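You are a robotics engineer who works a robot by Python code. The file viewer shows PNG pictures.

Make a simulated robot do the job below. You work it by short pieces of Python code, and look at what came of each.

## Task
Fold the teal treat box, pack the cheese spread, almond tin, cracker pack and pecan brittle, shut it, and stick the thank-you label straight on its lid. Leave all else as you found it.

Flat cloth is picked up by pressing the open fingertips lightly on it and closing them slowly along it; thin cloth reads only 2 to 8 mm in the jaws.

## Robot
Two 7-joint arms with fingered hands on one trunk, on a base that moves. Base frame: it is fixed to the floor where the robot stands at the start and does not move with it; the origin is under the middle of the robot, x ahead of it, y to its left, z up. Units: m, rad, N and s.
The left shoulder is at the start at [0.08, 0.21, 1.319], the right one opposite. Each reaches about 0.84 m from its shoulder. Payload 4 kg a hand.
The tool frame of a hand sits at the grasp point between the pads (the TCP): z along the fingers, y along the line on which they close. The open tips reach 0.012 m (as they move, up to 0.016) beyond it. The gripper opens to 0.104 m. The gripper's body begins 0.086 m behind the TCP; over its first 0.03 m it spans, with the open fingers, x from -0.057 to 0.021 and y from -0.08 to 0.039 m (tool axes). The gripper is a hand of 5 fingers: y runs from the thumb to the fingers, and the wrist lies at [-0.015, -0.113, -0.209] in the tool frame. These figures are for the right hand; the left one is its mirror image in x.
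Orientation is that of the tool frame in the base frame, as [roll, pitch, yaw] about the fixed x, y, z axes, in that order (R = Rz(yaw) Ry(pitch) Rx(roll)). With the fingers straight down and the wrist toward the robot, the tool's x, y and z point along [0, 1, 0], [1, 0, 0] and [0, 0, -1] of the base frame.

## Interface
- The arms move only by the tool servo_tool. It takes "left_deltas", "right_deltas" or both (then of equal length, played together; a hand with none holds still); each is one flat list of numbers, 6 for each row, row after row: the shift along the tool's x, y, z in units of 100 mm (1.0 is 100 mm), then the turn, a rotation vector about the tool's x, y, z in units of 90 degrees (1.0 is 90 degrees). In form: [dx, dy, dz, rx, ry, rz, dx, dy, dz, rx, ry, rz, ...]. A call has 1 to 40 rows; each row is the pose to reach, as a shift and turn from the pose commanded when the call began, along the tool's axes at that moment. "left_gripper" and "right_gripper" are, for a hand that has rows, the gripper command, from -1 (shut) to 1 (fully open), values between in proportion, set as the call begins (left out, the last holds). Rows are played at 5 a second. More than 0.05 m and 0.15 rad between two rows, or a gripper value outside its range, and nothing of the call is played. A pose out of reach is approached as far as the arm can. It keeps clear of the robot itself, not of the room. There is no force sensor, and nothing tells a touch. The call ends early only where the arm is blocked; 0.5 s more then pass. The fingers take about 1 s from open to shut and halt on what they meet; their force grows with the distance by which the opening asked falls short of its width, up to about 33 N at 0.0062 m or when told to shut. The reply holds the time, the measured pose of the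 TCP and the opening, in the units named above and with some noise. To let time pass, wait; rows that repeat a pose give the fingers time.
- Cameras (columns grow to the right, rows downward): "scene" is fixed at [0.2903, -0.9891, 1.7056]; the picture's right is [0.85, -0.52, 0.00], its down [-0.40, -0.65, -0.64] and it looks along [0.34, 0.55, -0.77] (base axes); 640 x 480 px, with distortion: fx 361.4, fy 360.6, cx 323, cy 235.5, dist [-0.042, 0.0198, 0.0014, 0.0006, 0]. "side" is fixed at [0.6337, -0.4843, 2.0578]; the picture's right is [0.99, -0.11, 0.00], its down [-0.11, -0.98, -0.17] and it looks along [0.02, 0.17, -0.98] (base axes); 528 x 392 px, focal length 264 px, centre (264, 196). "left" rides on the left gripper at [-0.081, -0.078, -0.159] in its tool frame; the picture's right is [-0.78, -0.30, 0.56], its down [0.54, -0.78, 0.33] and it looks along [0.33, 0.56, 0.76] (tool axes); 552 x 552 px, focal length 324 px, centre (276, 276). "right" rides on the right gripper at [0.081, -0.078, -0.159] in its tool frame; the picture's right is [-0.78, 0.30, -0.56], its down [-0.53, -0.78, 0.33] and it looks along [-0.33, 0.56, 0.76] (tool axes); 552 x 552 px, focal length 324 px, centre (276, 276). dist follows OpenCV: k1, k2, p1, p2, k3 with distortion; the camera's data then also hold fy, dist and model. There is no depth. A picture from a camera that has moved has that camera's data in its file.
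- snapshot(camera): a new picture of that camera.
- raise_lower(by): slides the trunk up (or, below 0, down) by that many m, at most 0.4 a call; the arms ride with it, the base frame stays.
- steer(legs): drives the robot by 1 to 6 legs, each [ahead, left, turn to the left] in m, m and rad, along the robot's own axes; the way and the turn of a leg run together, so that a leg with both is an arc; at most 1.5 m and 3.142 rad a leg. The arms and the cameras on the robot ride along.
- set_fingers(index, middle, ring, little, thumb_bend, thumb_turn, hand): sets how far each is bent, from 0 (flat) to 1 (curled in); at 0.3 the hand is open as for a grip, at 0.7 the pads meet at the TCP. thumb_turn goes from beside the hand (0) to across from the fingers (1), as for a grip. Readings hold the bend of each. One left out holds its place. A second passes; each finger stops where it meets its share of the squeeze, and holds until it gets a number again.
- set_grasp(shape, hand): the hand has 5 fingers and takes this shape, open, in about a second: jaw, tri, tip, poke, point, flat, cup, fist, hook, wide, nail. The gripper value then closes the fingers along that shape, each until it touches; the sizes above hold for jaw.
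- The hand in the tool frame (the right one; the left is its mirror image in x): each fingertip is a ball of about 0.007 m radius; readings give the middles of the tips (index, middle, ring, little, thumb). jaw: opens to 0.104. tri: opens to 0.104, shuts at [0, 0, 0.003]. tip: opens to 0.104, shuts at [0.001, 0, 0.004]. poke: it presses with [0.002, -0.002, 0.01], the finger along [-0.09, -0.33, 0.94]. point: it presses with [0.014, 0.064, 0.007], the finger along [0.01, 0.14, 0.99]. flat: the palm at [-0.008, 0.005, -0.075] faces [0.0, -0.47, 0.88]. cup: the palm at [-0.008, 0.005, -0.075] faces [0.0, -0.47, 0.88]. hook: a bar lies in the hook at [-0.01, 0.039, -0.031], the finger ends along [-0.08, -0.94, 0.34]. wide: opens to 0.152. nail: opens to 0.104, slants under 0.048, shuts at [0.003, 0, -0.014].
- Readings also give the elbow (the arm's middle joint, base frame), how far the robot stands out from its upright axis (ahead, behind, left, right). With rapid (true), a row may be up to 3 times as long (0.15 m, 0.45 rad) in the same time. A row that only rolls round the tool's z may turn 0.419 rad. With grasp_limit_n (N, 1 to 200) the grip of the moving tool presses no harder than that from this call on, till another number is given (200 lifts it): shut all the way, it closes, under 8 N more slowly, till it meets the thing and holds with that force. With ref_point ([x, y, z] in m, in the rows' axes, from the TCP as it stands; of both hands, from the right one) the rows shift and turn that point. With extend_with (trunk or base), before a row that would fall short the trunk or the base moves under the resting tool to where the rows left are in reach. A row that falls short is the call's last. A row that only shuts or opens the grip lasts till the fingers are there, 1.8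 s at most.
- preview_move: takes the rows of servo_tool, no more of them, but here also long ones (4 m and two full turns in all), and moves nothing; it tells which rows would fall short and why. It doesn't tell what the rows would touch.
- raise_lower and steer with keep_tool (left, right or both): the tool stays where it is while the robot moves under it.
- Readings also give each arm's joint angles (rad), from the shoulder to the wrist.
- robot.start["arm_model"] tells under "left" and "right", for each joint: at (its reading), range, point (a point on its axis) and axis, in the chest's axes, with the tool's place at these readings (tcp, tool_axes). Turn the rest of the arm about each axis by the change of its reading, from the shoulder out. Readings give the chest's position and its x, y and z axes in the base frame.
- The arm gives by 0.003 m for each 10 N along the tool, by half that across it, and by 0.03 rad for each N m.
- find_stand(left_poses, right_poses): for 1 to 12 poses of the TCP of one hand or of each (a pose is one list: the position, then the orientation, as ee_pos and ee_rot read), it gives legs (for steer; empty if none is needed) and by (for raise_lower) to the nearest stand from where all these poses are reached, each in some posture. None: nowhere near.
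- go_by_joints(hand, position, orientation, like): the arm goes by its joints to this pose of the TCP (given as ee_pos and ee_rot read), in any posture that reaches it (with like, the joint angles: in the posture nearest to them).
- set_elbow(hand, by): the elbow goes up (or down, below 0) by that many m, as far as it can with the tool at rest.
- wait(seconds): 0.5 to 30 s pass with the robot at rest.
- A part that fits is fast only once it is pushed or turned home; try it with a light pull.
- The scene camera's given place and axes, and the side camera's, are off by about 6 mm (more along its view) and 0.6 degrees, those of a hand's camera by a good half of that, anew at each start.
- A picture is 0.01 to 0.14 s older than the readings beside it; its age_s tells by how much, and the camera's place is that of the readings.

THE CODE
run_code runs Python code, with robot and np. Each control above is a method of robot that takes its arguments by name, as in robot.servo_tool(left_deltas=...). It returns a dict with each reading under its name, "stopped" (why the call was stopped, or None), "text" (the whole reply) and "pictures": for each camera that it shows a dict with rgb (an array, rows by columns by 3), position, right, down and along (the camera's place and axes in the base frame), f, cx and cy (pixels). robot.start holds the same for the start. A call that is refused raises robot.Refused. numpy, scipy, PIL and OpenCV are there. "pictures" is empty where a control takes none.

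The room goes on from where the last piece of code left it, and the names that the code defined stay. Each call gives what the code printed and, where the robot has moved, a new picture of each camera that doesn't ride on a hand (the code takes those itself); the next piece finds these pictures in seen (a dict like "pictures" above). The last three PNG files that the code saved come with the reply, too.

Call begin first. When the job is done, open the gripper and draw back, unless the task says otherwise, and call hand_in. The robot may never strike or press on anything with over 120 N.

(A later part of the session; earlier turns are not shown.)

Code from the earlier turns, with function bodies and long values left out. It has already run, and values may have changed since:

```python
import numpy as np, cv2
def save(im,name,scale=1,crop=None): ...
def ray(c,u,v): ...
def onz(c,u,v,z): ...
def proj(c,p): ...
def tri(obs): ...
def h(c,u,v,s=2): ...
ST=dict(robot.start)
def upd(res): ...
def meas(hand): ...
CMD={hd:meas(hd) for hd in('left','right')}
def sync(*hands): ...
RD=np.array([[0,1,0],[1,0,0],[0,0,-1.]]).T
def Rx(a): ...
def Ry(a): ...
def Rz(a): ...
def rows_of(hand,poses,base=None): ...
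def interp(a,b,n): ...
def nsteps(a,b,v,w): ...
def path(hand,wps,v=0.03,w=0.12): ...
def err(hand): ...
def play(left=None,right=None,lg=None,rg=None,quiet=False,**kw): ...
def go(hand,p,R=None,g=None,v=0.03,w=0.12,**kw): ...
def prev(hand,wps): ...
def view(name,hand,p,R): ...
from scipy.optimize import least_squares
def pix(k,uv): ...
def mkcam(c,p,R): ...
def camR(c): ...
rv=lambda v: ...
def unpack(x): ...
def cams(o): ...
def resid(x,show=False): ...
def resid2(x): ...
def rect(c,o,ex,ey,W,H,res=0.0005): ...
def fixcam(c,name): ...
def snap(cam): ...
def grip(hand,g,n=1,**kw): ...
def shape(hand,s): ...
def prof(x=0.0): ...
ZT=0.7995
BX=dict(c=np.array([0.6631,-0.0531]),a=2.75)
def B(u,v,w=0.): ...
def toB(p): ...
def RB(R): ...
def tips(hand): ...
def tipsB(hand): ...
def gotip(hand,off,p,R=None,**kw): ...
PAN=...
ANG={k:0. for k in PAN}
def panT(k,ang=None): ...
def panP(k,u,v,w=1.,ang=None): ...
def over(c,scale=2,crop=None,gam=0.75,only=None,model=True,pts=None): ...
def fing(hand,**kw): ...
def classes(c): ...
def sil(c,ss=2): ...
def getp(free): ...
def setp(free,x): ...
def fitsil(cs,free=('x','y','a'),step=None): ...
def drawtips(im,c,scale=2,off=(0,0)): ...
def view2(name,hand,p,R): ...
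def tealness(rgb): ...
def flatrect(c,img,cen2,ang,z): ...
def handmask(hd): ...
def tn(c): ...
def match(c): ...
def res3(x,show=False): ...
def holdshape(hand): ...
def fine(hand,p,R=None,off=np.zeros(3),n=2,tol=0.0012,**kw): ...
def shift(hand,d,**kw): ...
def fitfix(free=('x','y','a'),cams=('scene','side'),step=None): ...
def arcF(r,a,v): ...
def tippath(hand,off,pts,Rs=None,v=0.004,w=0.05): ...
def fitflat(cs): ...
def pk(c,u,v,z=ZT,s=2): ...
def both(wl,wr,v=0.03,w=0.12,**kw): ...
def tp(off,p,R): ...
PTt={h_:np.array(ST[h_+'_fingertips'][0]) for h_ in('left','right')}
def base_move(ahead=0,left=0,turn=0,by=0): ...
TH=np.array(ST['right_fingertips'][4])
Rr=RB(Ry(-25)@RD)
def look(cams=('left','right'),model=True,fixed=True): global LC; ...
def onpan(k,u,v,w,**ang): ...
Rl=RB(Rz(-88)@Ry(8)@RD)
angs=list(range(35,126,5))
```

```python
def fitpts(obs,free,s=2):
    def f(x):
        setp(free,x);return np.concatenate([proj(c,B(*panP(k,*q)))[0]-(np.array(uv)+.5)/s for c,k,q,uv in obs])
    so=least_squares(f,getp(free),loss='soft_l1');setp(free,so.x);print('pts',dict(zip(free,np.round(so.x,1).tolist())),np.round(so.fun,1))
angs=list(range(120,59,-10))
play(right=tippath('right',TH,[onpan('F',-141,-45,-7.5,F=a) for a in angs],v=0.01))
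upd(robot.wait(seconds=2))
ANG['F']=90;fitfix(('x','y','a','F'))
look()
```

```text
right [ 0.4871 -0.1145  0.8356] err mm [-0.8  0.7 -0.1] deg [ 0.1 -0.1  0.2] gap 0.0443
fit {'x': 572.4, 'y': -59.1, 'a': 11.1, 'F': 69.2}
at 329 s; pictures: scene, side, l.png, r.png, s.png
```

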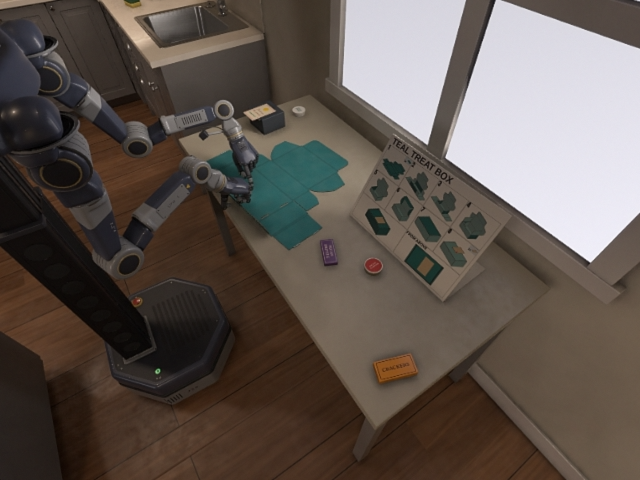

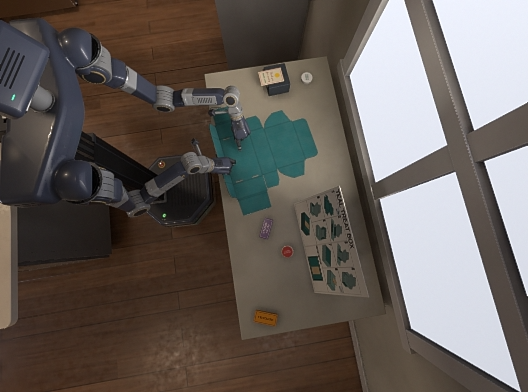

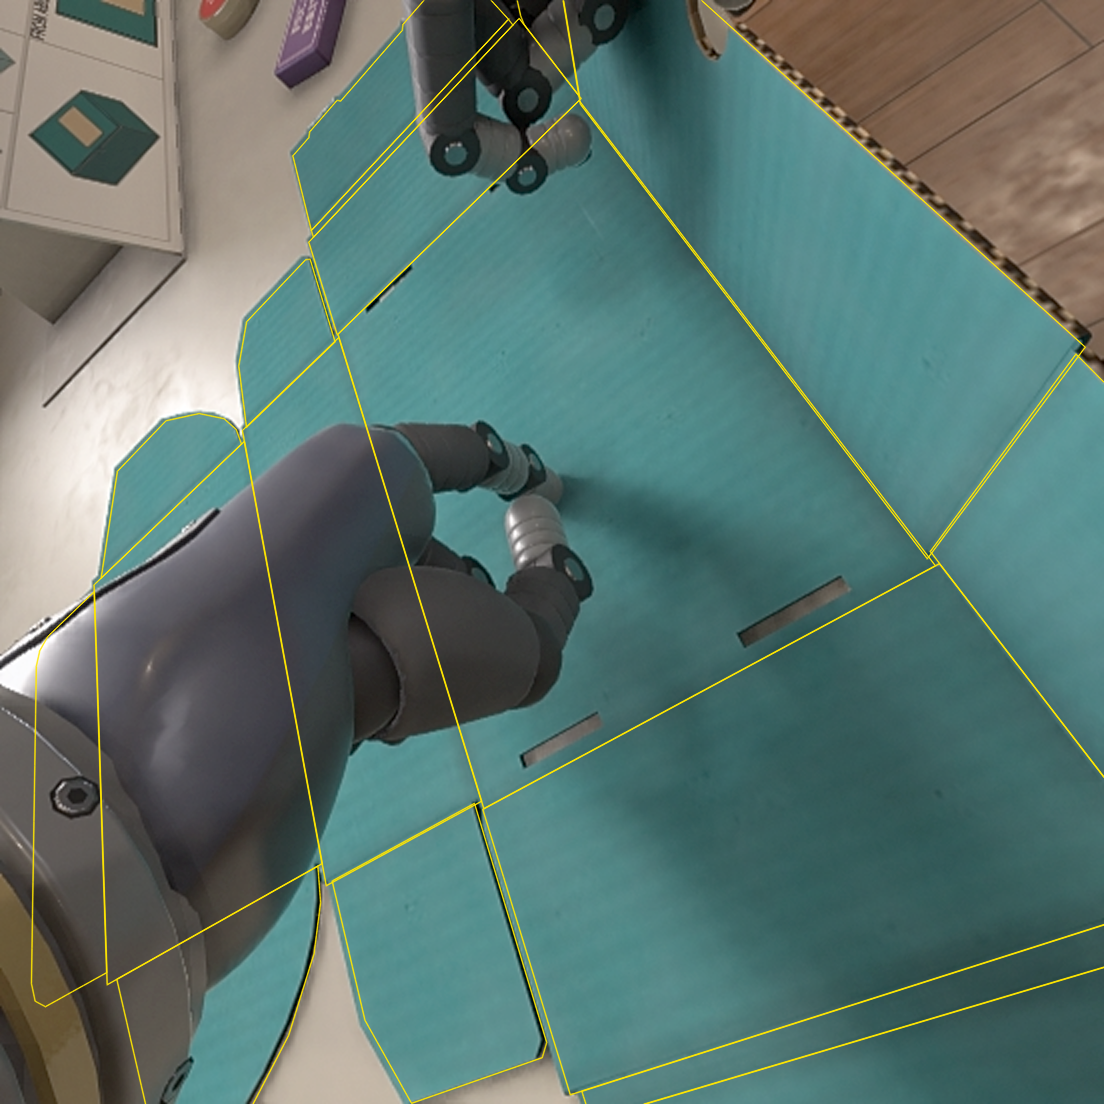

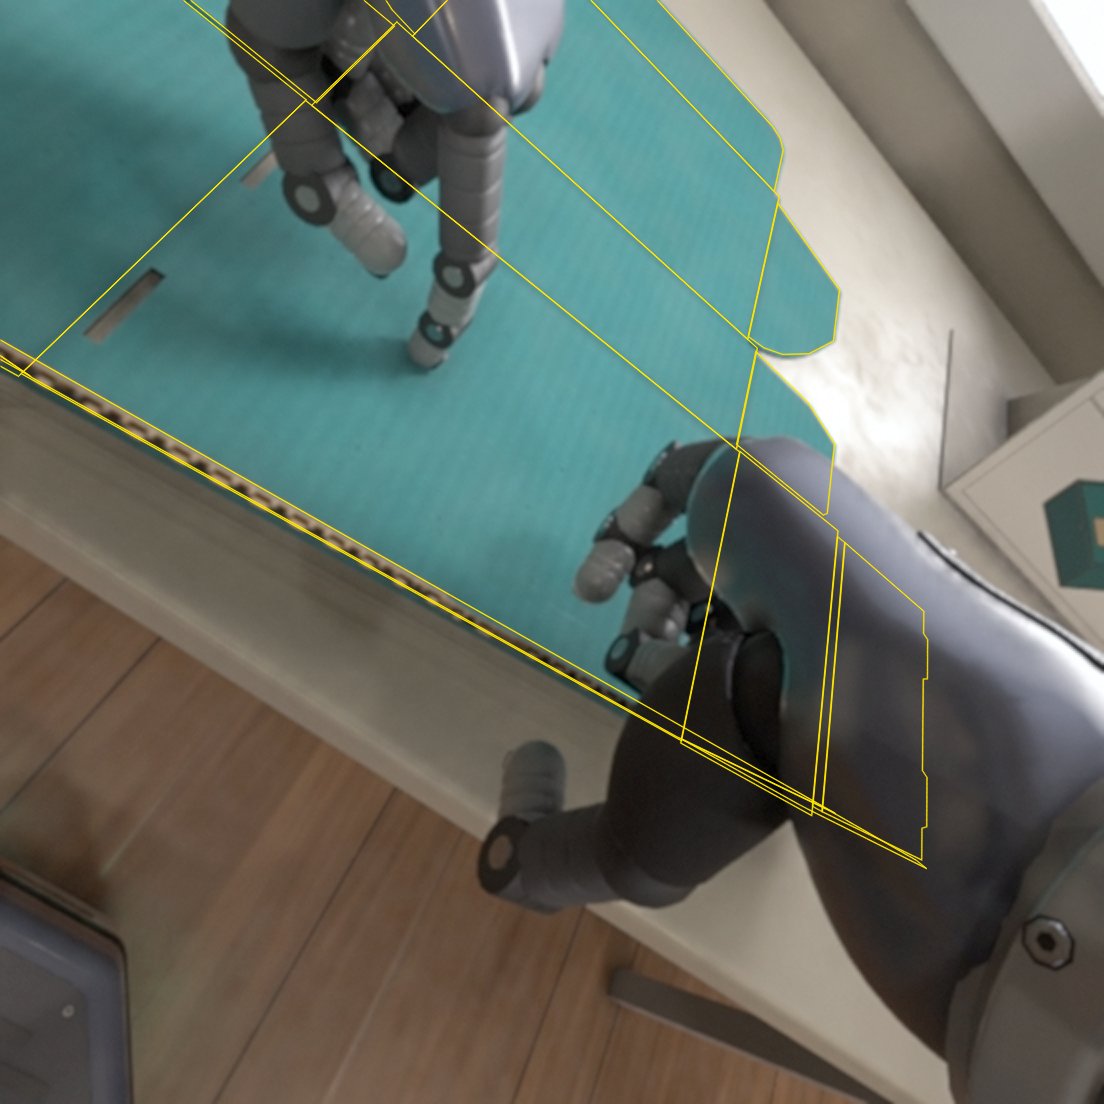

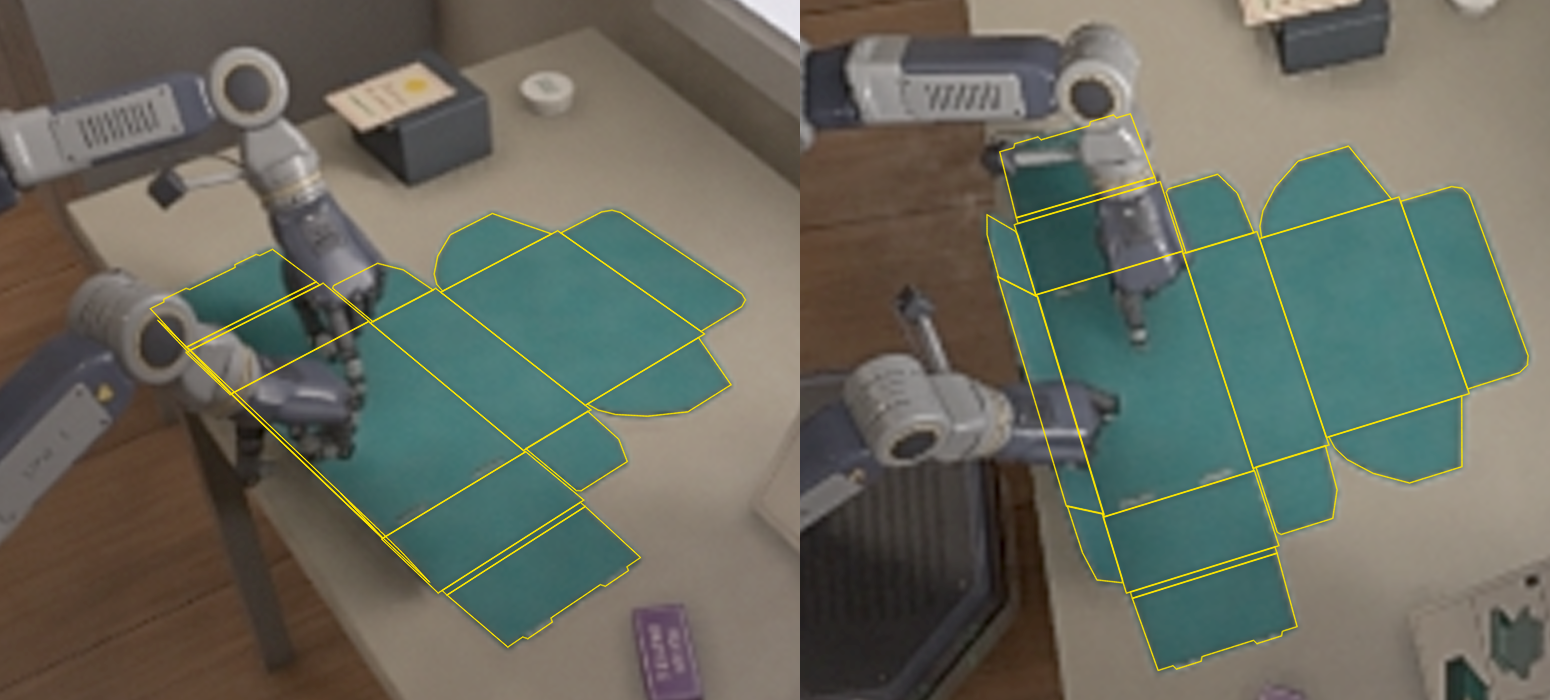

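```python
shift('right',[10,0,50],v=0.01)
upd(robot.wait(seconds=2))
fitfix(('x','y','a','F'))
c=snap('left');fitsil([c],('F',));save(over(c),'l.png')
```

```text
right [ 0.4958 -0.114   0.8872] err mm [-1.9 -0.7  1.5] deg [ 0.1 -0.1  0.2] gap 0.0443
fit {'x': 572.3, 'y': -59.0, 'a': 11.1, 'F': 68.6}
fit {'F': 70.3}
at 332 s; pictures: scene, side, l.png
```

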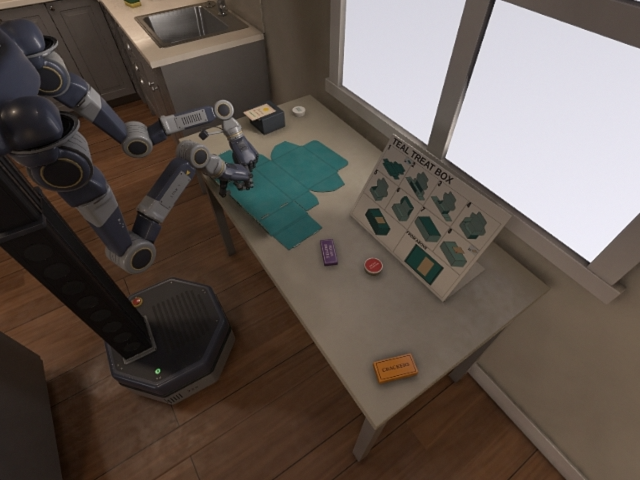

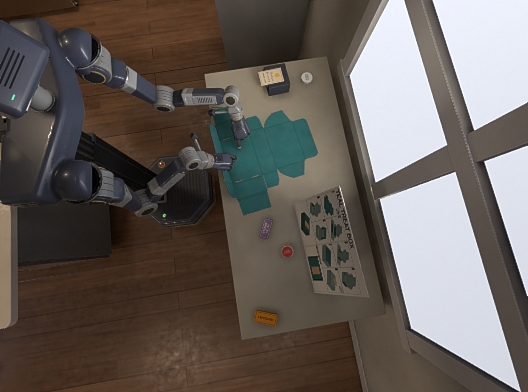

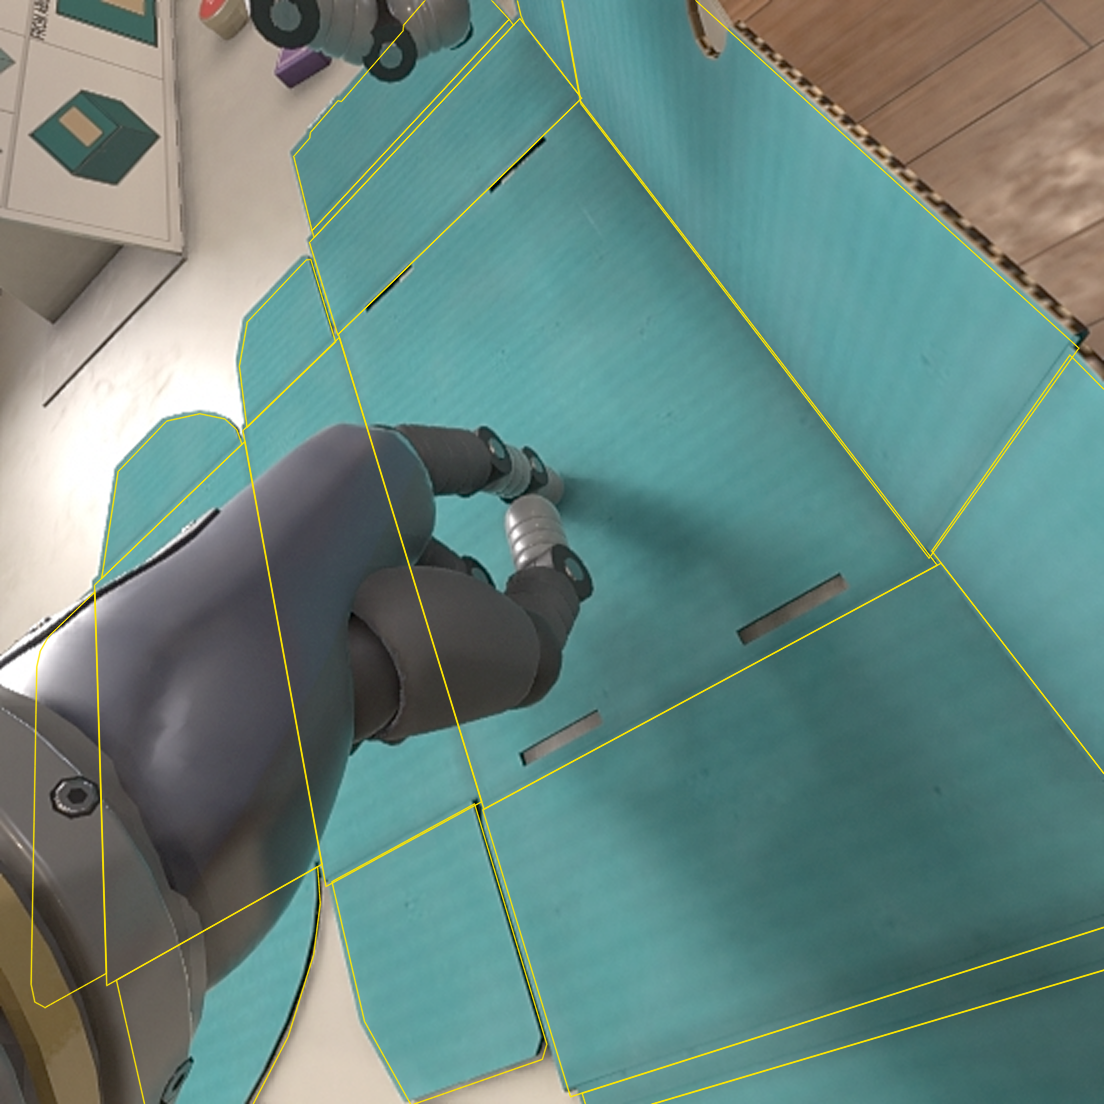

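```python
shift('left',[0,0,3.5],v=0.004)
Rr=RB(Ry(-5)@RD)
gotip('right',TH,onpan('F',-146,-20,-20,F=69)+[0,0,0.04],Rr,quiet=True)
gotip('right',TH,onpan('F',-143,-35,-12,F=69),Rr,quiet=True,v=0.01)
angs=list(range(70,124,6))+[123]
play(right=tippath('right',TH,[onpan('F',-143,-35,-7.5,F=a) for a in angs],v=0.007))
ANG['F']=123;fitfix(('x','y','a'))
c=snap('left');save(over(c),'a.png')
upd(robot.wait(seconds=25))
play(right=tippath('right',TH,[onpan('F',-146,-35,-7.5,F=a) for a in range(115,75,-8)]+[onpan('F',-175,-35,-12,F=80)],v=0.01))
shift('right',[0,0,20]);upd(robot.wait(seconds=2))
ANG['F']=75;fitfix(('x','y','a','F'))
c=snap('left');fitsil([c],('F',));save(over(c),'l.png')
```

```text
left [0.5748 0.0427 0.8167] err mm [2.6 0.6 3.6] deg [-0.9 -0.4  0.2] gap 0.096
right [ 0.5623 -0.0975  0.85  ] err mm [-1.  -0.1  1.5] deg [ 0.  -0.1  0. ] gap 0.0444
fit {'x': 576.2, 'y': -57.6, 'a': 11.7}
right [ 0.5094 -0.1081  0.8827] err mm [-0.2  0.5 -0.2] deg [ 0.  -0.1  0. ] gap 0.0435
right [ 0.5104 -0.1094  0.9044] err mm [ 0.8 -0.8  1.5] deg [ 0.  -0.2  0.1] gap 0.0435
fit {'x': 576.4, 'y': -58.2, 'a': 12.1, 'F': 95.8}
fit {'F': 102.3}
at 369 s; pictures: scene, side, a.png, l.png
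```

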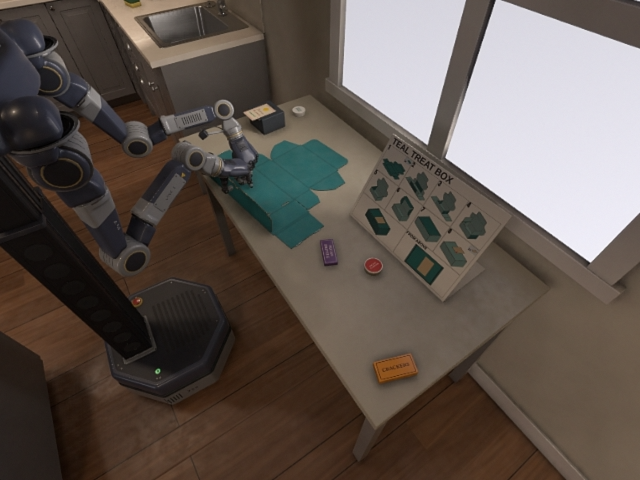

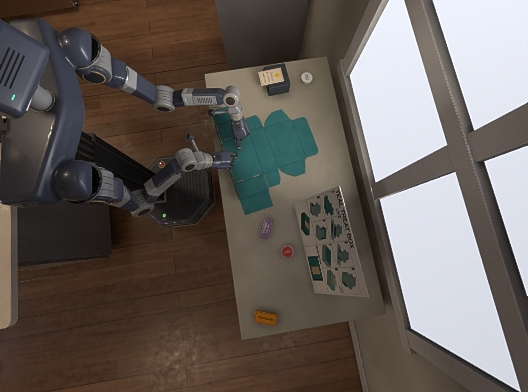

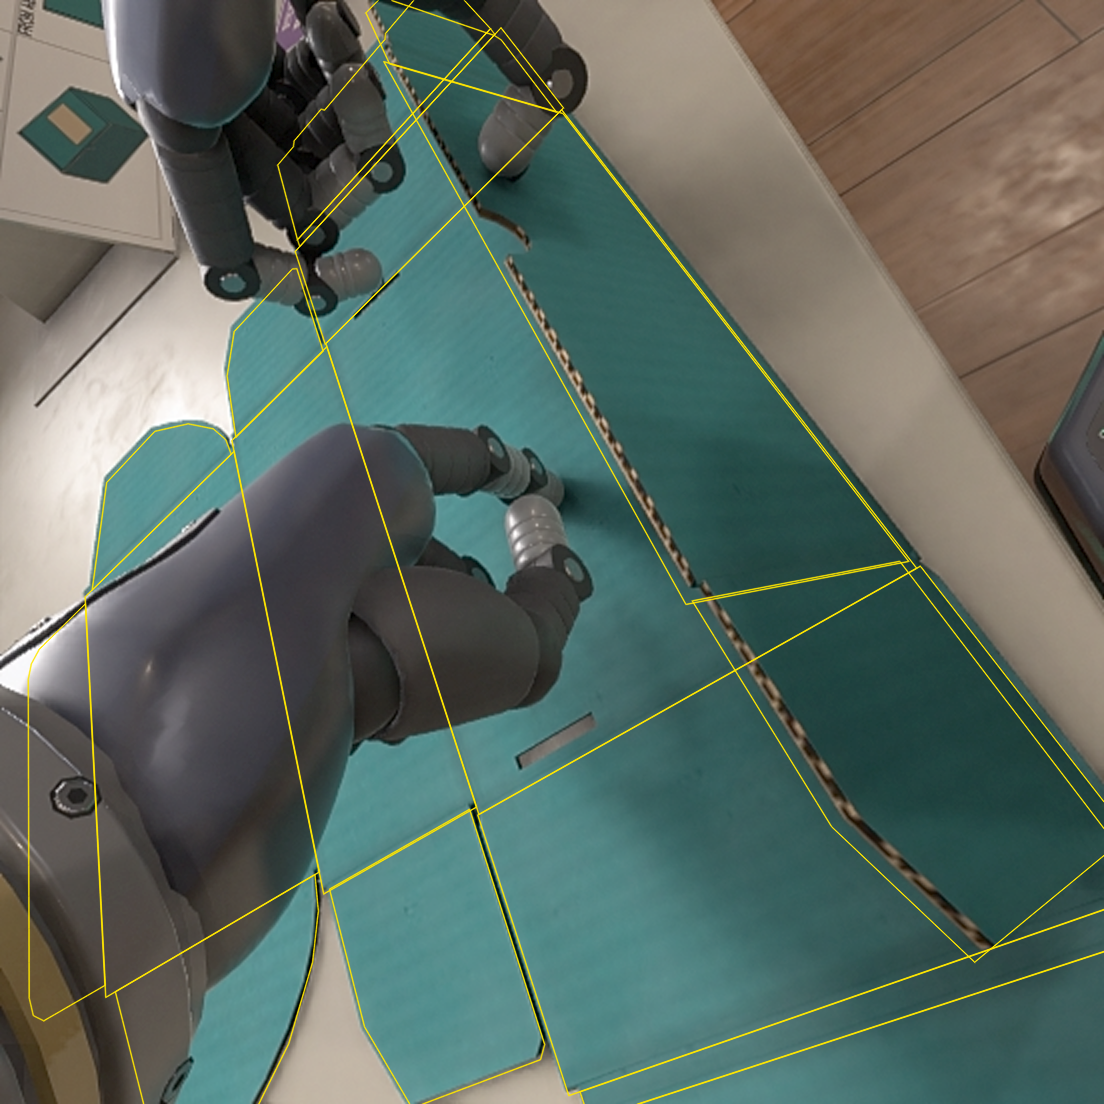

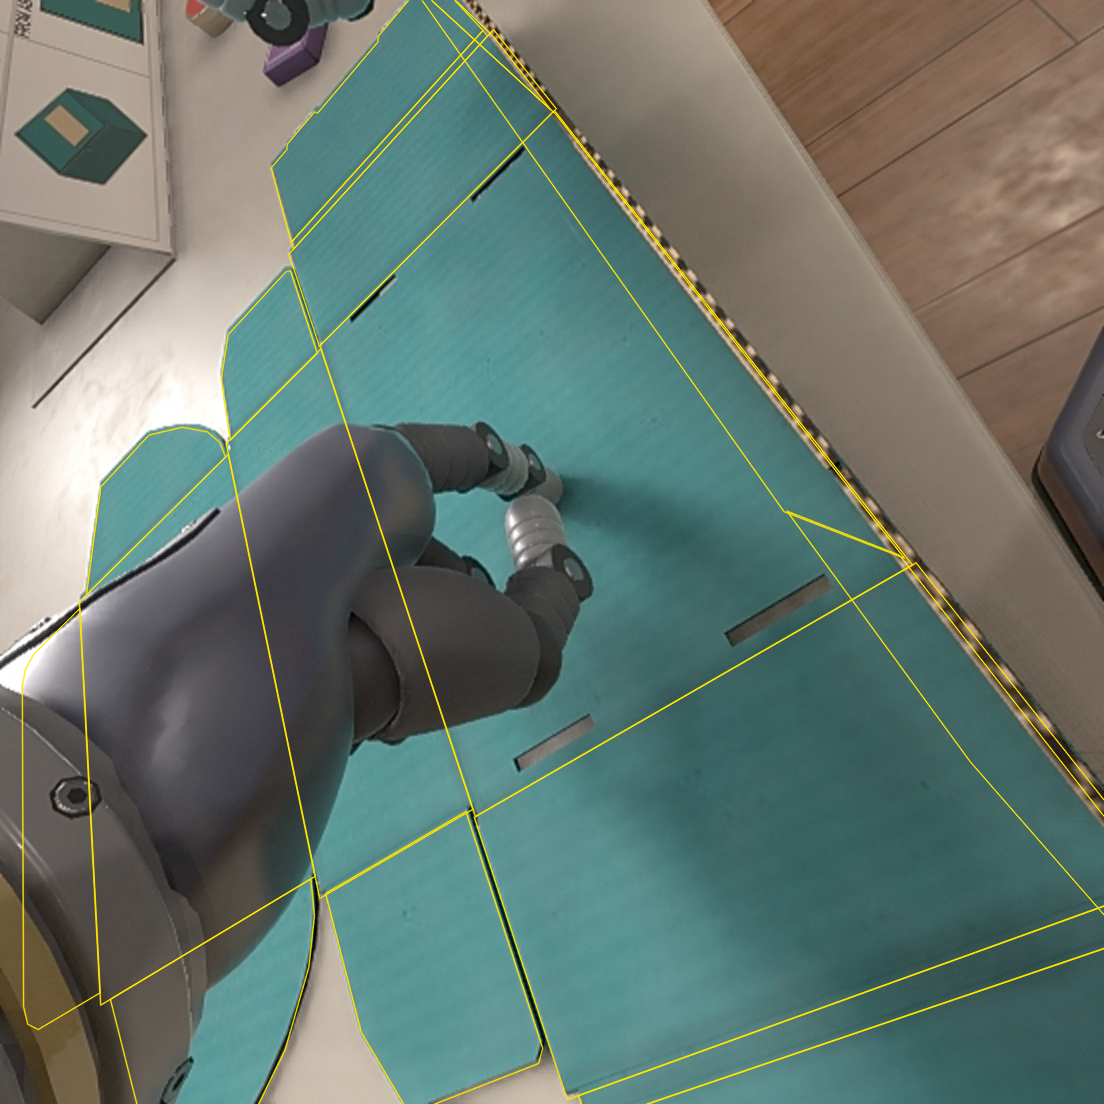

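```python
def fitpts(obs,free,s=2,prior=None):
    x0=getp(free)
    def f(x):
        setp(free,x);r=[]
        for c,k,q,uv in obs:
            uv=(np.array(uv)+.5)/s
            if np.ndim(q)==1: r+=list(proj(c,B(*panP(k,*q)))[0]-uv)
            else:
                o_,d_=ray(c,*uv);a=B(*panP(k,*q[0]))-o_;b=B(*panP(k,*q[1]))-o_;n=np.cross(a,b);r.append(c['f']*(n@d_)/np.linalg.norm(n))
        return np.array(r+list((x-x0)*0.01))
    so=least_squares(f,x0,loss='soft_l1');setp(free,so.x);print('pts',dict(zip(free,np.round(so.x,1).tolist())),np.round(so.fun[:-len(free)],1))
FT=[(-153.5,-100,1),(-153.5,100,1)]
fitpts([(c,'F',FT,(632,210)),(c,'F',FT,(1000,676))],['F'])
def brown(c):
    a=c['rgb'].astype(float)+1;return ((a[...,0]-a[...,2])/(a[...,0]+a[...,2])>0.12)
upd(robot.wait(seconds=30))
c2=snap('left');save(over(c2),'l.png')
```

```text
pts {'F': 94.4} [ 0.2 -0.1]
at 399 s; pictures: scene, side, l.png
```

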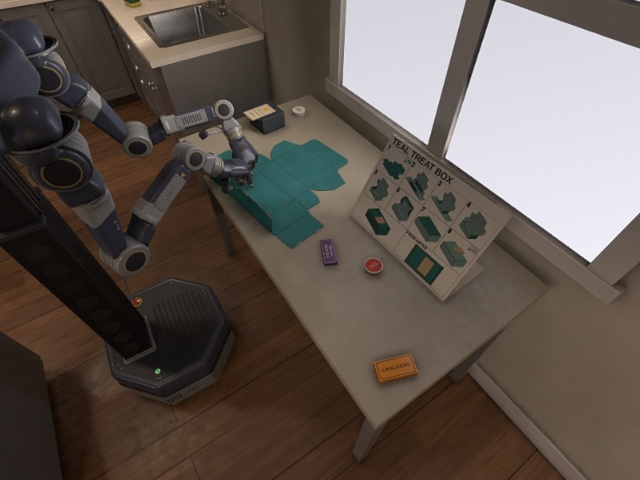

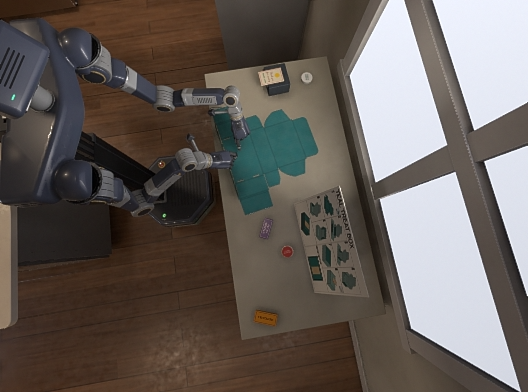

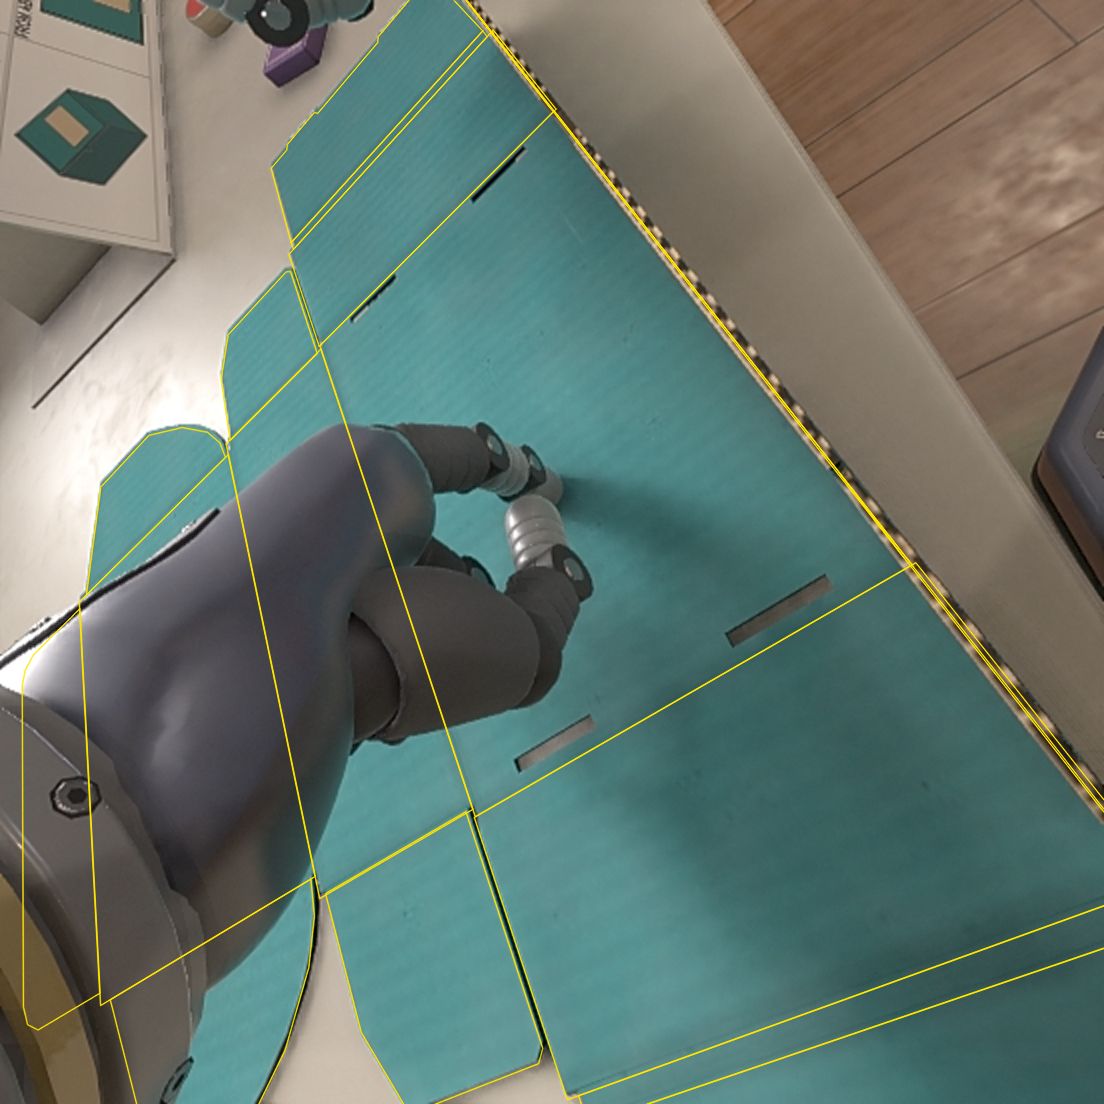

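```python
ANG['F']=93
shift('left',[0,0,110],v=0.02,quiet=True)
gotip('right',TH,B(-60,-230,130),RB(RD),quiet=True)
shape('right','point');PTt={h_:np.array(ST[h_+'_fingertips'][0]) for h_ in('left','right')};print(PTt)
fitfix(('x','y','a'))
def pull(xy,a,n=8):
    Rl=RB(Rz(-15)@Ry(8)@RD);Rr=RB(Rz(5)@Ry(8)@RD)
    both([tp(PTt['left'],B(88,222,120),Rl),tp(PTt['left'],B(88,222,18),Rl)],[tp(PTt['right'],B(88,-222,120),Rr),tp(PTt['right'],B(88,-222,18),Rr)],quiet=True)
    both([tp(PTt['left'],B(88,222,4.5),Rl)],[tp(PTt['right'],B(88,-222,4.5),Rr)],v=0.004)
    c0,a0=BX['c'].copy(),BX['a'];wl=[];wr=[]
    for t in np.arange(1,n+1)/n:
        BX['c']=c0+(np.array(xy)-c0)*t;BX['a']=a0+(a-a0)*t
        wl.append(tp(PTt['left'],B(75,222,4.5),Rl));wr.append(tp(PTt['right'],B(75,-222,4.5),Rr))
    both(wl,wr,v=0.006)
    both([(CMD['left'][0]+[0.008,0,0.005],None),(CMD['left'][0]+[0.008,0,0.12],None)],[(CMD['right'][0]+[0.008,0,0.005],None),(CMD['right'][0]+[0.008,0,0.12],None)],quiet=True)
pull([0.502,-0.064],3.0)
fitfix(('x','y','a'));look(cams=())
```

```text
{'left': array([-0.0141,  0.063 ,  0.0005]), 'right': array([ 0.0126,  0.064 , -0.0002])}
fit {'x': 576.4, 'y': -58.2, 'a': 12.1}
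left [0.5541 0.1946 0.8153] err mm [-0.4  0.   2. ] deg [-0.1 -0.2 -0. ] gap 0.0962
right [ 0.6521 -0.288   0.8141] err mm [ 0.1 -0.5  1.4] deg [-0.  -0.3 -0.3] gap 0.0
left [0.5032 0.1795 0.8149] err mm [-0.6  0.6  1.6] deg [-0.1 -0.2 -0. ] gap 0.0962
right [ 0.5314 -0.3124  0.8132] err mm [-0.2  0.   0.5] deg [ 0.2 -0.5 -0.3] gap 0.0
fit {'x': 497.2, 'y': -60.9, 'a': 3.0}
at 418 s; pictures: scene, side, s.png
```

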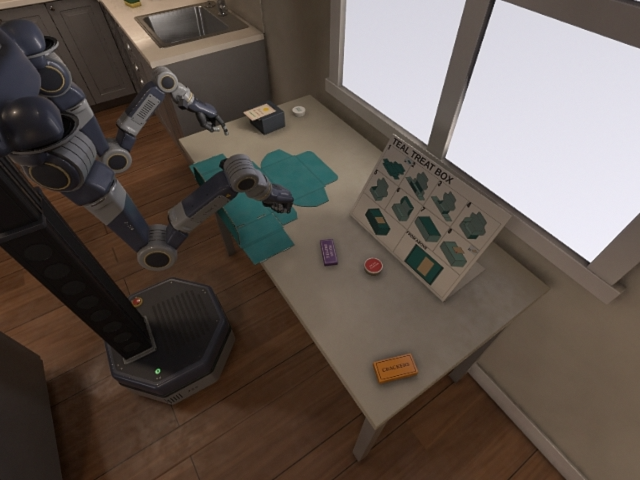

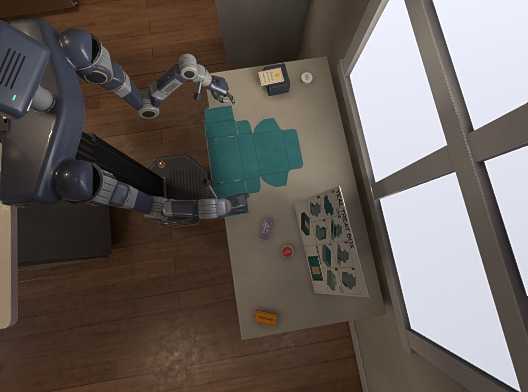

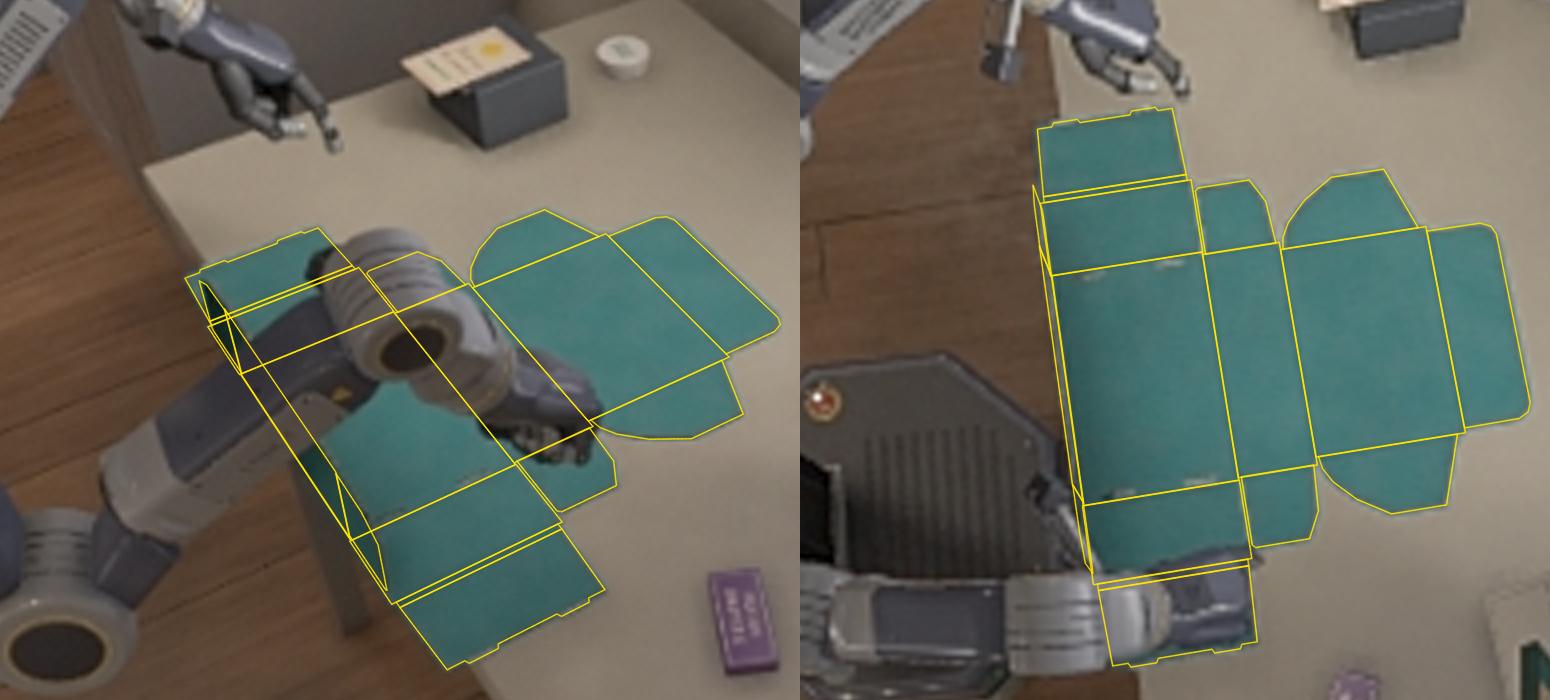

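```python
from matplotlib.path import Path as MPath
```

```text
Traceback (most recent call last):
  File "code45", line 2, in <module>
    from matplotlib.path import Path as MPath
ModuleNotFoundError: No module named 'matplotlib'
at 418 s; pictures: none, as the robot has not moved
```

```python
FING={'open':[(52,-33),(58,-10),(58,3)],'point':[(59,-39),(68,-15),(64,0)],'flat':[(72,-46),(88,-32),(98,-21)],'shut':[(26,-28),(14,-4),(6,4)],
      'nail':[(57,-38),(44,-16),(28,-14)],'curl':[(24,-33),(-3,-33),(-6,-50)],'half':[(40,-29),(38,-6),(33,4)],'poke':[(24,-29),(12,-6),(3,4)],'wide':[(68,-42),(82,-26),(85,-13)]}
THUMB={'open':[(3,-45,-52),(1,-53,-16),(0,-59,2)],'nail':[(3,-50,-52),(1,-50,-18),(1,-28,-15)],'shut':[(3,-32,-47),(1,-12,-15),(0,-6,2)],'half':[(3,-40,-50),(1,-36,-15),(0,-33,3)],
       'point':[(20,-15,-52),(22,10,-26),(18,33,-27)],'poke':[(12,-36,-48),(14,-8,-20),(12,0,-39)],'flat':[(28,5,-72),(38,35,-56),(43,55,-47)],'wide':[(5,-48,-52),(8,-66,-22),(10,-76,-9)]}
SH={'point':(['point','curl','curl','curl'],'point'),'poke':(['poke','curl','curl','curl'],'poke'),'nail':(['nail','curl','curl','curl'],'nail'),
    'jaw':(['open']*4,'open'),'jawshut':(['shut','shut','shut','open'],'shut'),'jawhalf':(['half','half','half','open'],'half'),'tip':(['open','curl','curl','curl'],'open'),'tiphalf':(['half','curl','curl','curl'],'half'),'tipshut':(['shut','curl','curl','curl'],'shut'),'flat':(['flat']*4,'flat'),'wide':(['wide']*4,'wide')}
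def capsules(sh):
    f,t=SH[sh] if isinstance(sh,str) else sh;C=[]
    for nm,x,x2,dz,dy,k in zip(('idx','mid','ring','lit'),(8,-10,-27,-44),(6,-10,-26,-41),(0,0,-4,-16),(0,0,-2,-5),f):
        if nm=='idx' and k in('point','flat'): x2=13
        if nm=='idx' and k in('nail','poke'): x2=2
        pts=[(x,36+dy*2,-72+dz/2)]+[(x+(x2-x)*s,y+dy,z+dz) for (y,z),s in zip(FING[k],(.5,.8,1))]
        for a,b,r,n in zip(pts,pts[1:],(9.5,8.5,7.5),'123'): C.append((nm+n,a,b,r))
        C.append(('palm',pts[0],(-15+(x+18)*0.6,-45,-115),13))
    pts=[(6,-22,-92)]+THUMB[t]
    for a,b,r,n in zip(pts,pts[1:],(16,10,8),'123'): C.append(('th'+n,a,b,r))
    C+=[('collar',(-15,-62,-132),(-15,-95,-182),32),('wrist',(-15,-113,-209),(-15,-113,-209),48),('cam',(81,-78,-159),(88,-88,-175),20),('cambar',(81,-90,-170),(0,-85,-165),7)]
    return C
def handpts(hand,pose,sh):
    p,R=pose;Pn=[];Pp=[];Pr=[];m=np.array([-1 if hand=='left' else 1,1,1])
    for nm,a,b,r in capsules(sh):
        a=np.array(a)*m;b=np.array(b)*m;n=max(2,int(np.linalg.norm(a-b)/5)+1)
        for q in np.linspace(a,b,n): Pn.append(nm);Pp.append(p+R@q/1000);Pr.append(r)
    W=p+R@(np.array([-15,-113,-209])*m)/1000
    S=np.array(ST['chest position'])+np.array(ST['chest axes']).T@np.array([0.077,0.21*(1 if hand=='left' else -1),0])
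    d=np.linalg.norm(W-S);e=(W-S)/d;hh=np.sqrt(max(0.3**2-(d/2)**2,0));dn=np.array([0,0.15*(1 if hand=='left' else -1),-1.]);dn-=e*(dn@e);dn/=np.linalg.norm(dn)
    E=(S+W)/2+hh*dn
    for q in np.linspace(W,E,15): Pn.append('fore');Pp.append(q);Pr.append(40)
    return np.array(Pn),np.array(Pp),np.array(Pr,float),d
def polyd(P2,poly):
    A=np.array(poly,float);Bq=np.roll(A,-1,0);D=Bq-A
    t=np.clip(((P2[:,None]-A)*D).sum(-1)/(D*D).sum(-1),0,1);dd=np.linalg.norm(P2[:,None]-(A+t[...,None]*D),axis=-1).min(1)
    x,y=P2[:,0:1],P2[:,1:2]
    cr=((A[:,1]>y)!=(Bq[:,1]>y))&(x<D[:,0]*(y-A[:,1])/np.where(D[:,1]==0,1e-9,D[:,1])+A[:,0])
    return np.where(cr.sum(1)%2==1,0,dd)
def boxd(Pw,c,R,hs): 
    q=np.abs((Pw-np.array(c))@R)-np.array(hs);return 1000*(np.linalg.norm(np.maximum(q,0),axis=1)+np.minimum(q.max(1),0))
OBST={'table':([0.787,-0.226,ZT-0.03],Rz(3),[0.326,0.657,0.03]),'disp':([0.782,0.308,0.837],Rz(6.5),[0.075,0.06,0.038]),
      'card':([0.895,-0.52,0.935],Rz(5.5)@Ry(-59),[0.155,0.21,0.004]),'sill':([1.25,-0.3,0.87],Rz(3),[0.12,0.66,0.02])}
def clear(hand,pose,sh,ang=None,T=None,other=None,thr=12):
    N,Pw,Pr,d=handpts(hand,pose,sh);out={}
    Pb=(Pw-np.array([*BX['c'],ZT]))@Rz(BX['a'])*1000
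    if T is not None: Pb=(Pb-T[1])@T[0]
    def add(k,dd):
        dd=dd-Pr
        for nm in set(N[dd<thr]): out[nm+'/'+k]=int(round(dd[N==nm].min()))
    for k in PAN:
        R,t=panT(k,ang);q=(Pb-t)@R;add(k,np.hypot(polyd(q[:,:2],PAN[k][3]),q[:,2]-1.5)-1.5)
    for k,b in OBST.items(): add(k,boxd(Pw,*b))
    if other:
        N2,P2,R2,_=handpts(*other);D=np.linalg.norm(Pw[:,None]-P2[None],axis=-1)*1000-R2[None];add('other',D.min(1))
    if d>0.585 or d<0.2: out['REACH']=round(d,3)
    return dict(sorted(out.items(),key=lambda kv:kv[1]))
def A_(**k): a=dict(ANG);a.update(k);return a
def tiltT(th):
    R=Ry(th);h_=np.array([77,0,1.]);return R,h_-R@h_
for yaw,tilt,u,v in[(-90,-15,138,100),(-105,-20,138,105),(-110,-25,140,105),(-115,-25,140,105)]:
    pose=tp(PTt['left'],B(u,v,8),RB(Rz(yaw)@Ry(tilt)@RD))
    print(yaw,tilt)
    for th in(90,105,112,120): print('  ',th,clear('left',pose,'point',A_(K=th),tiltT(th)))
```

```text
-90 -15
   90 {'cam/IL': -15, 'idx3/K': -2, 'cambar/IL': -1, 'REACH': np.float64(0.603), 'idx3/table': 1, 'th2/KL': 7, 'idx3/lid': 9, 'th3/KL': 9, 'idx3/KL': 10, 'th2/table': 10, 'th3/table': 12}
   105 {'idx3/K': -2, 'cambar/IL': -2, 'REACH': np.float64(0.603), 'idx3/table': 1, 'th2/KL': 7, 'idx3/lid': 9, 'th3/KL': 9, 'idx3/KL': 10, 'th2/table': 10, 'th3/table': 12}
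   112 {'idx3/K': -2, 'cambar/IL': -1, 'REACH': np.float64(0.603), 'idx3/table': 1, 'collar/IL': 2, 'th2/KL': 7, 'idx3/lid': 9, 'th3/KL': 9, 'idx3/KL': 10, 'th2/table': 10, 'th3/table': 12}
   120 {'collar/IL': -17, 'idx3/K': -2, 'cambar/IL': -2, 'REACH': np.float64(0.603), 'idx3/table': 1, 'palm/IL': 4, 'th1/SL': 5, 'th1/IL': 5, 'th1/OL': 6, 'palm/OL': 6, 'palm/SL': 6, 'palm/FL': 7, 'th2/KL': 7, 'idx3/lid': 9, 'th3/KL': 9, 'idx3/KL': 10, 'wrist/IL': 10, 'th2/table': 10, 'idx1/OL': 12, 'th3/table': 12}
-105 -20
   90 {'idx3/K': -2, 'REACH': np.float64(0.665), 'idx3/table': 1, 'th2/KL': 2, 'th3/KL': 4, 'th2/table': 5, 'idx3/KL': 6, 'collar/disp': 6, 'th3/table': 7, 'mid2/table': 8, 'idx3/lid': 9, 'ring2/WL': 9, 'mid3/table': 9, 'ring3/WL': 10, 'mid2/WL': 11, 'ring2/table': 11, 'mid3/WL': 12}
   105 {'idx3/K': -2, 'REACH': np.float64(0.665), 'idx3/table': 1, 'th2/KL': 2, 'cam/IL': 2, 'th3/KL': 4, 'th2/table': 5, 'idx3/KL': 6, 'collar/disp': 6, 'th3/table': 7, 'mid2/table': 8, 'idx3/lid': 9, 'ring2/WL': 9, 'mid3/table': 9, 'ring3/WL': 10, 'mid2/WL': 11, 'ring2/table': 11, 'mid3/WL': 12}
   112 {'cam/IL': -3, 'idx3/K': -2, 'REACH': np.float64(0.665), 'idx3/table': 1, 'th2/KL': 2, 'th3/KL': 4, 'th2/table': 5, 'idx3/KL': 6, 'collar/disp': 6, 'th3/table': 7, 'mid2/table': 8, 'idx3/lid': 9, 'ring2/WL': 9, 'mid3/table': 9, 'ring3/WL': 10, 'mid2/WL': 11, 'ring2/table': 11, 'mid3/WL': 12}
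   120 {'idx3/K': -2, 'REACH': np.float64(0.665), 'idx3/table': 1, 'th2/KL': 2, 'cam/IL': 3, 'th3/KL': 4, 'th2/table': 5, 'idx3/KL': 6, 'collar/disp': 6, 'palm/FL': 7, 'th3/table': 7, 'mid2/table': 8, 'idx3/lid': 9, 'ring2/WL': 9, 'mid3/table': 9, 'ring3/WL': 10, 'lit1/FL': 11, 'mid2/WL': 11, 'ring2/table': 11, 'mid3/WL': 12}
-110 -25
   90 {'collar/disp': -13, 'th2/KL': -3, 'idx3/K': -2, 'th3/KL': -1, 'th2/table': 0, 'wrist/disp': 0, 'REACH': np.float64(0.697), 'mid2/WL': 1, 'idx3/table': 1, 'ring2/WL': 2, 'mid3/WL': 2, 'mid2/table': 2, 'th3/table': 2, 'ring3/WL': 3, 'mid3/table': 3, 'ring2/table': 5, 'idx3/KL': 6, 'ring3/table': 6, 'idx3/lid': 7, 'th1/table': 7, 'fore/disp': 8, 'mid1/WL': 9, 'idx3/WL': 11, 'lit2/WL': 11}
   105 {'collar/disp': -13, 'th2/KL': -3, 'idx3/K': -2, 'th3/KL': -1, 'th2/table': 0, 'wrist/disp': 0, 'REACH': np.float64(0.697), 'mid2/WL': 1, 'idx3/table': 1, 'ring2/WL': 2, 'mid3/WL': 2, 'mid2/table': 2, 'th3/table': 2, 'ring3/WL': 3, 'mid3/table': 3, 'ring2/table': 5, 'idx3/KL': 6, 'ring3/table': 6, 'idx3/lid': 7, 'th1/table': 7, 'fore/disp': 8, 'mid1/WL': 9, 'idx3/WL': 11, 'lit2/WL': 11}
   112 {'collar/disp': -13, 'th2/KL': -3, 'idx3/K': -2, 'th3/KL': -1, 'th2/table': 0, 'wrist/disp': 0, 'REACH': np.float64(0.697), 'mid2/WL': 1, 'idx3/table': 1, 'ring2/WL': 2, 'mid3/WL': 2, 'mid2/table': 2, 'th3/table': 2, 'ring3/WL': 3, 'mid3/table': 3, 'ring2/table': 5, 'idx3/KL': 6, 'ring3/table': 6, 'idx3/lid': 7, 'th1/table': 7, 'fore/disp': 8, 'mid1/WL': 9, 'idx3/WL': 11, 'lit2/WL': 11}
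   120 {'collar/disp': -13, 'th2/KL': -3, 'idx3/K': -2, 'th3/KL': -1, 'th2/table': 0, 'wrist/disp': 0, 'REACH': np.float64(0.697), 'mid2/WL': 1, 'idx3/table': 1, 'ring2/WL': 2, 'mid3/WL': 2, 'mid2/table': 2, 'th3/table': 2, 'ring3/WL': 3, 'mid3/table': 3, 'ring2/table': 5, 'idx3/KL': 6, 'ring3/table': 6, 'idx3/lid': 7, 'th1/table': 7, 'cam/IL': 8, 'fore/disp': 8, 'mid1/WL': 9, 'idx3/WL': 11, 'lit2/WL': 11}
-115 -25
   90 {'collar/disp': -8, 'idx3/K': -2, 'mid2/WL': -1, 'th2/KL': 0, 'mid3/WL': 0, 'th2/table': 0, 'wrist/disp': 0, 'REACH': np.float64(0.712), 'idx3/table': 1, 'th3/KL': 2, 'ring2/WL': 2, 'mid2/table': 2, 'th3/table': 2, 'ring3/WL': 3, 'mid3/table': 3, 'ring2/table': 5, 'idx3/KL': 6, 'ring3/table': 6, 'th1/table': 7, 'idx3/lid': 8, 'fore/disp': 8, 'mid1/WL': 9, 'idx3/WL': 11, 'lit2/WL': 11}
   105 {'collar/disp': -8, 'idx3/K': -2, 'mid2/WL': -1, 'th2/KL': 0, 'mid3/WL': 0, 'th2/table': 0, 'wrist/disp': 0, 'REACH': np.float64(0.712), 'idx3/table': 1, 'th3/KL': 2, 'ring2/WL': 2, 'mid2/table': 2, 'th3/table': 2, 'ring3/WL': 3, 'mid3/table': 3, 'ring2/table': 5, 'idx3/KL': 6, 'ring3/table': 6, 'th1/table': 7, 'idx3/lid': 8, 'fore/disp': 8, 'mid1/WL': 9, 'idx3/WL': 11, 'lit2/WL': 11}
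   112 {'collar/disp': -8, 'idx3/K': -2, 'mid2/WL': -1, 'th2/KL': 0, 'mid3/WL': 0, 'th2/table': 0, 'wrist/disp': 0, 'REACH': np.float64(0.712), 'idx3/table': 1, 'th3/KL': 2, 'ring2/WL': 2, 'mid2/table': 2, 'th3/table': 2, 'ring3/WL': 3, 'mid3/table': 3, 'ring2/table': 5, 'idx3/KL': 6, 'ring3/table': 6, 'th1/table': 7, 'idx3/lid': 8, 'fore/disp': 8, 'mid1/WL': 9, 'idx3/WL': 11, 'lit2/WL': 11}
   120 {'collar/disp': -8, 'idx3/K': -2, 'mid2/WL': -1, 'th2/KL': 0, 'mid3/WL': 0, 'th2/table': 0, 'wrist/disp': 0, 'REACH': np.float64(0.712), 'idx3/table': 1, 'th3/KL': 2, 'ring2/WL': 2, 'mid2/table': 2, 'th3/table': 2, 'ring3/WL': 3, 'mid3/table': 3, 'ring2/table': 5, 'idx3/KL': 6, 'ring3/table': 6, 'th1/table': 7, 'idx3/lid': 8, 'fore/disp': 8, 'mid1/WL': 9, 'idx3/WL': 11, 'lit2/WL': 11}
at 418 s; pictures: none, as the robot has not moved
```

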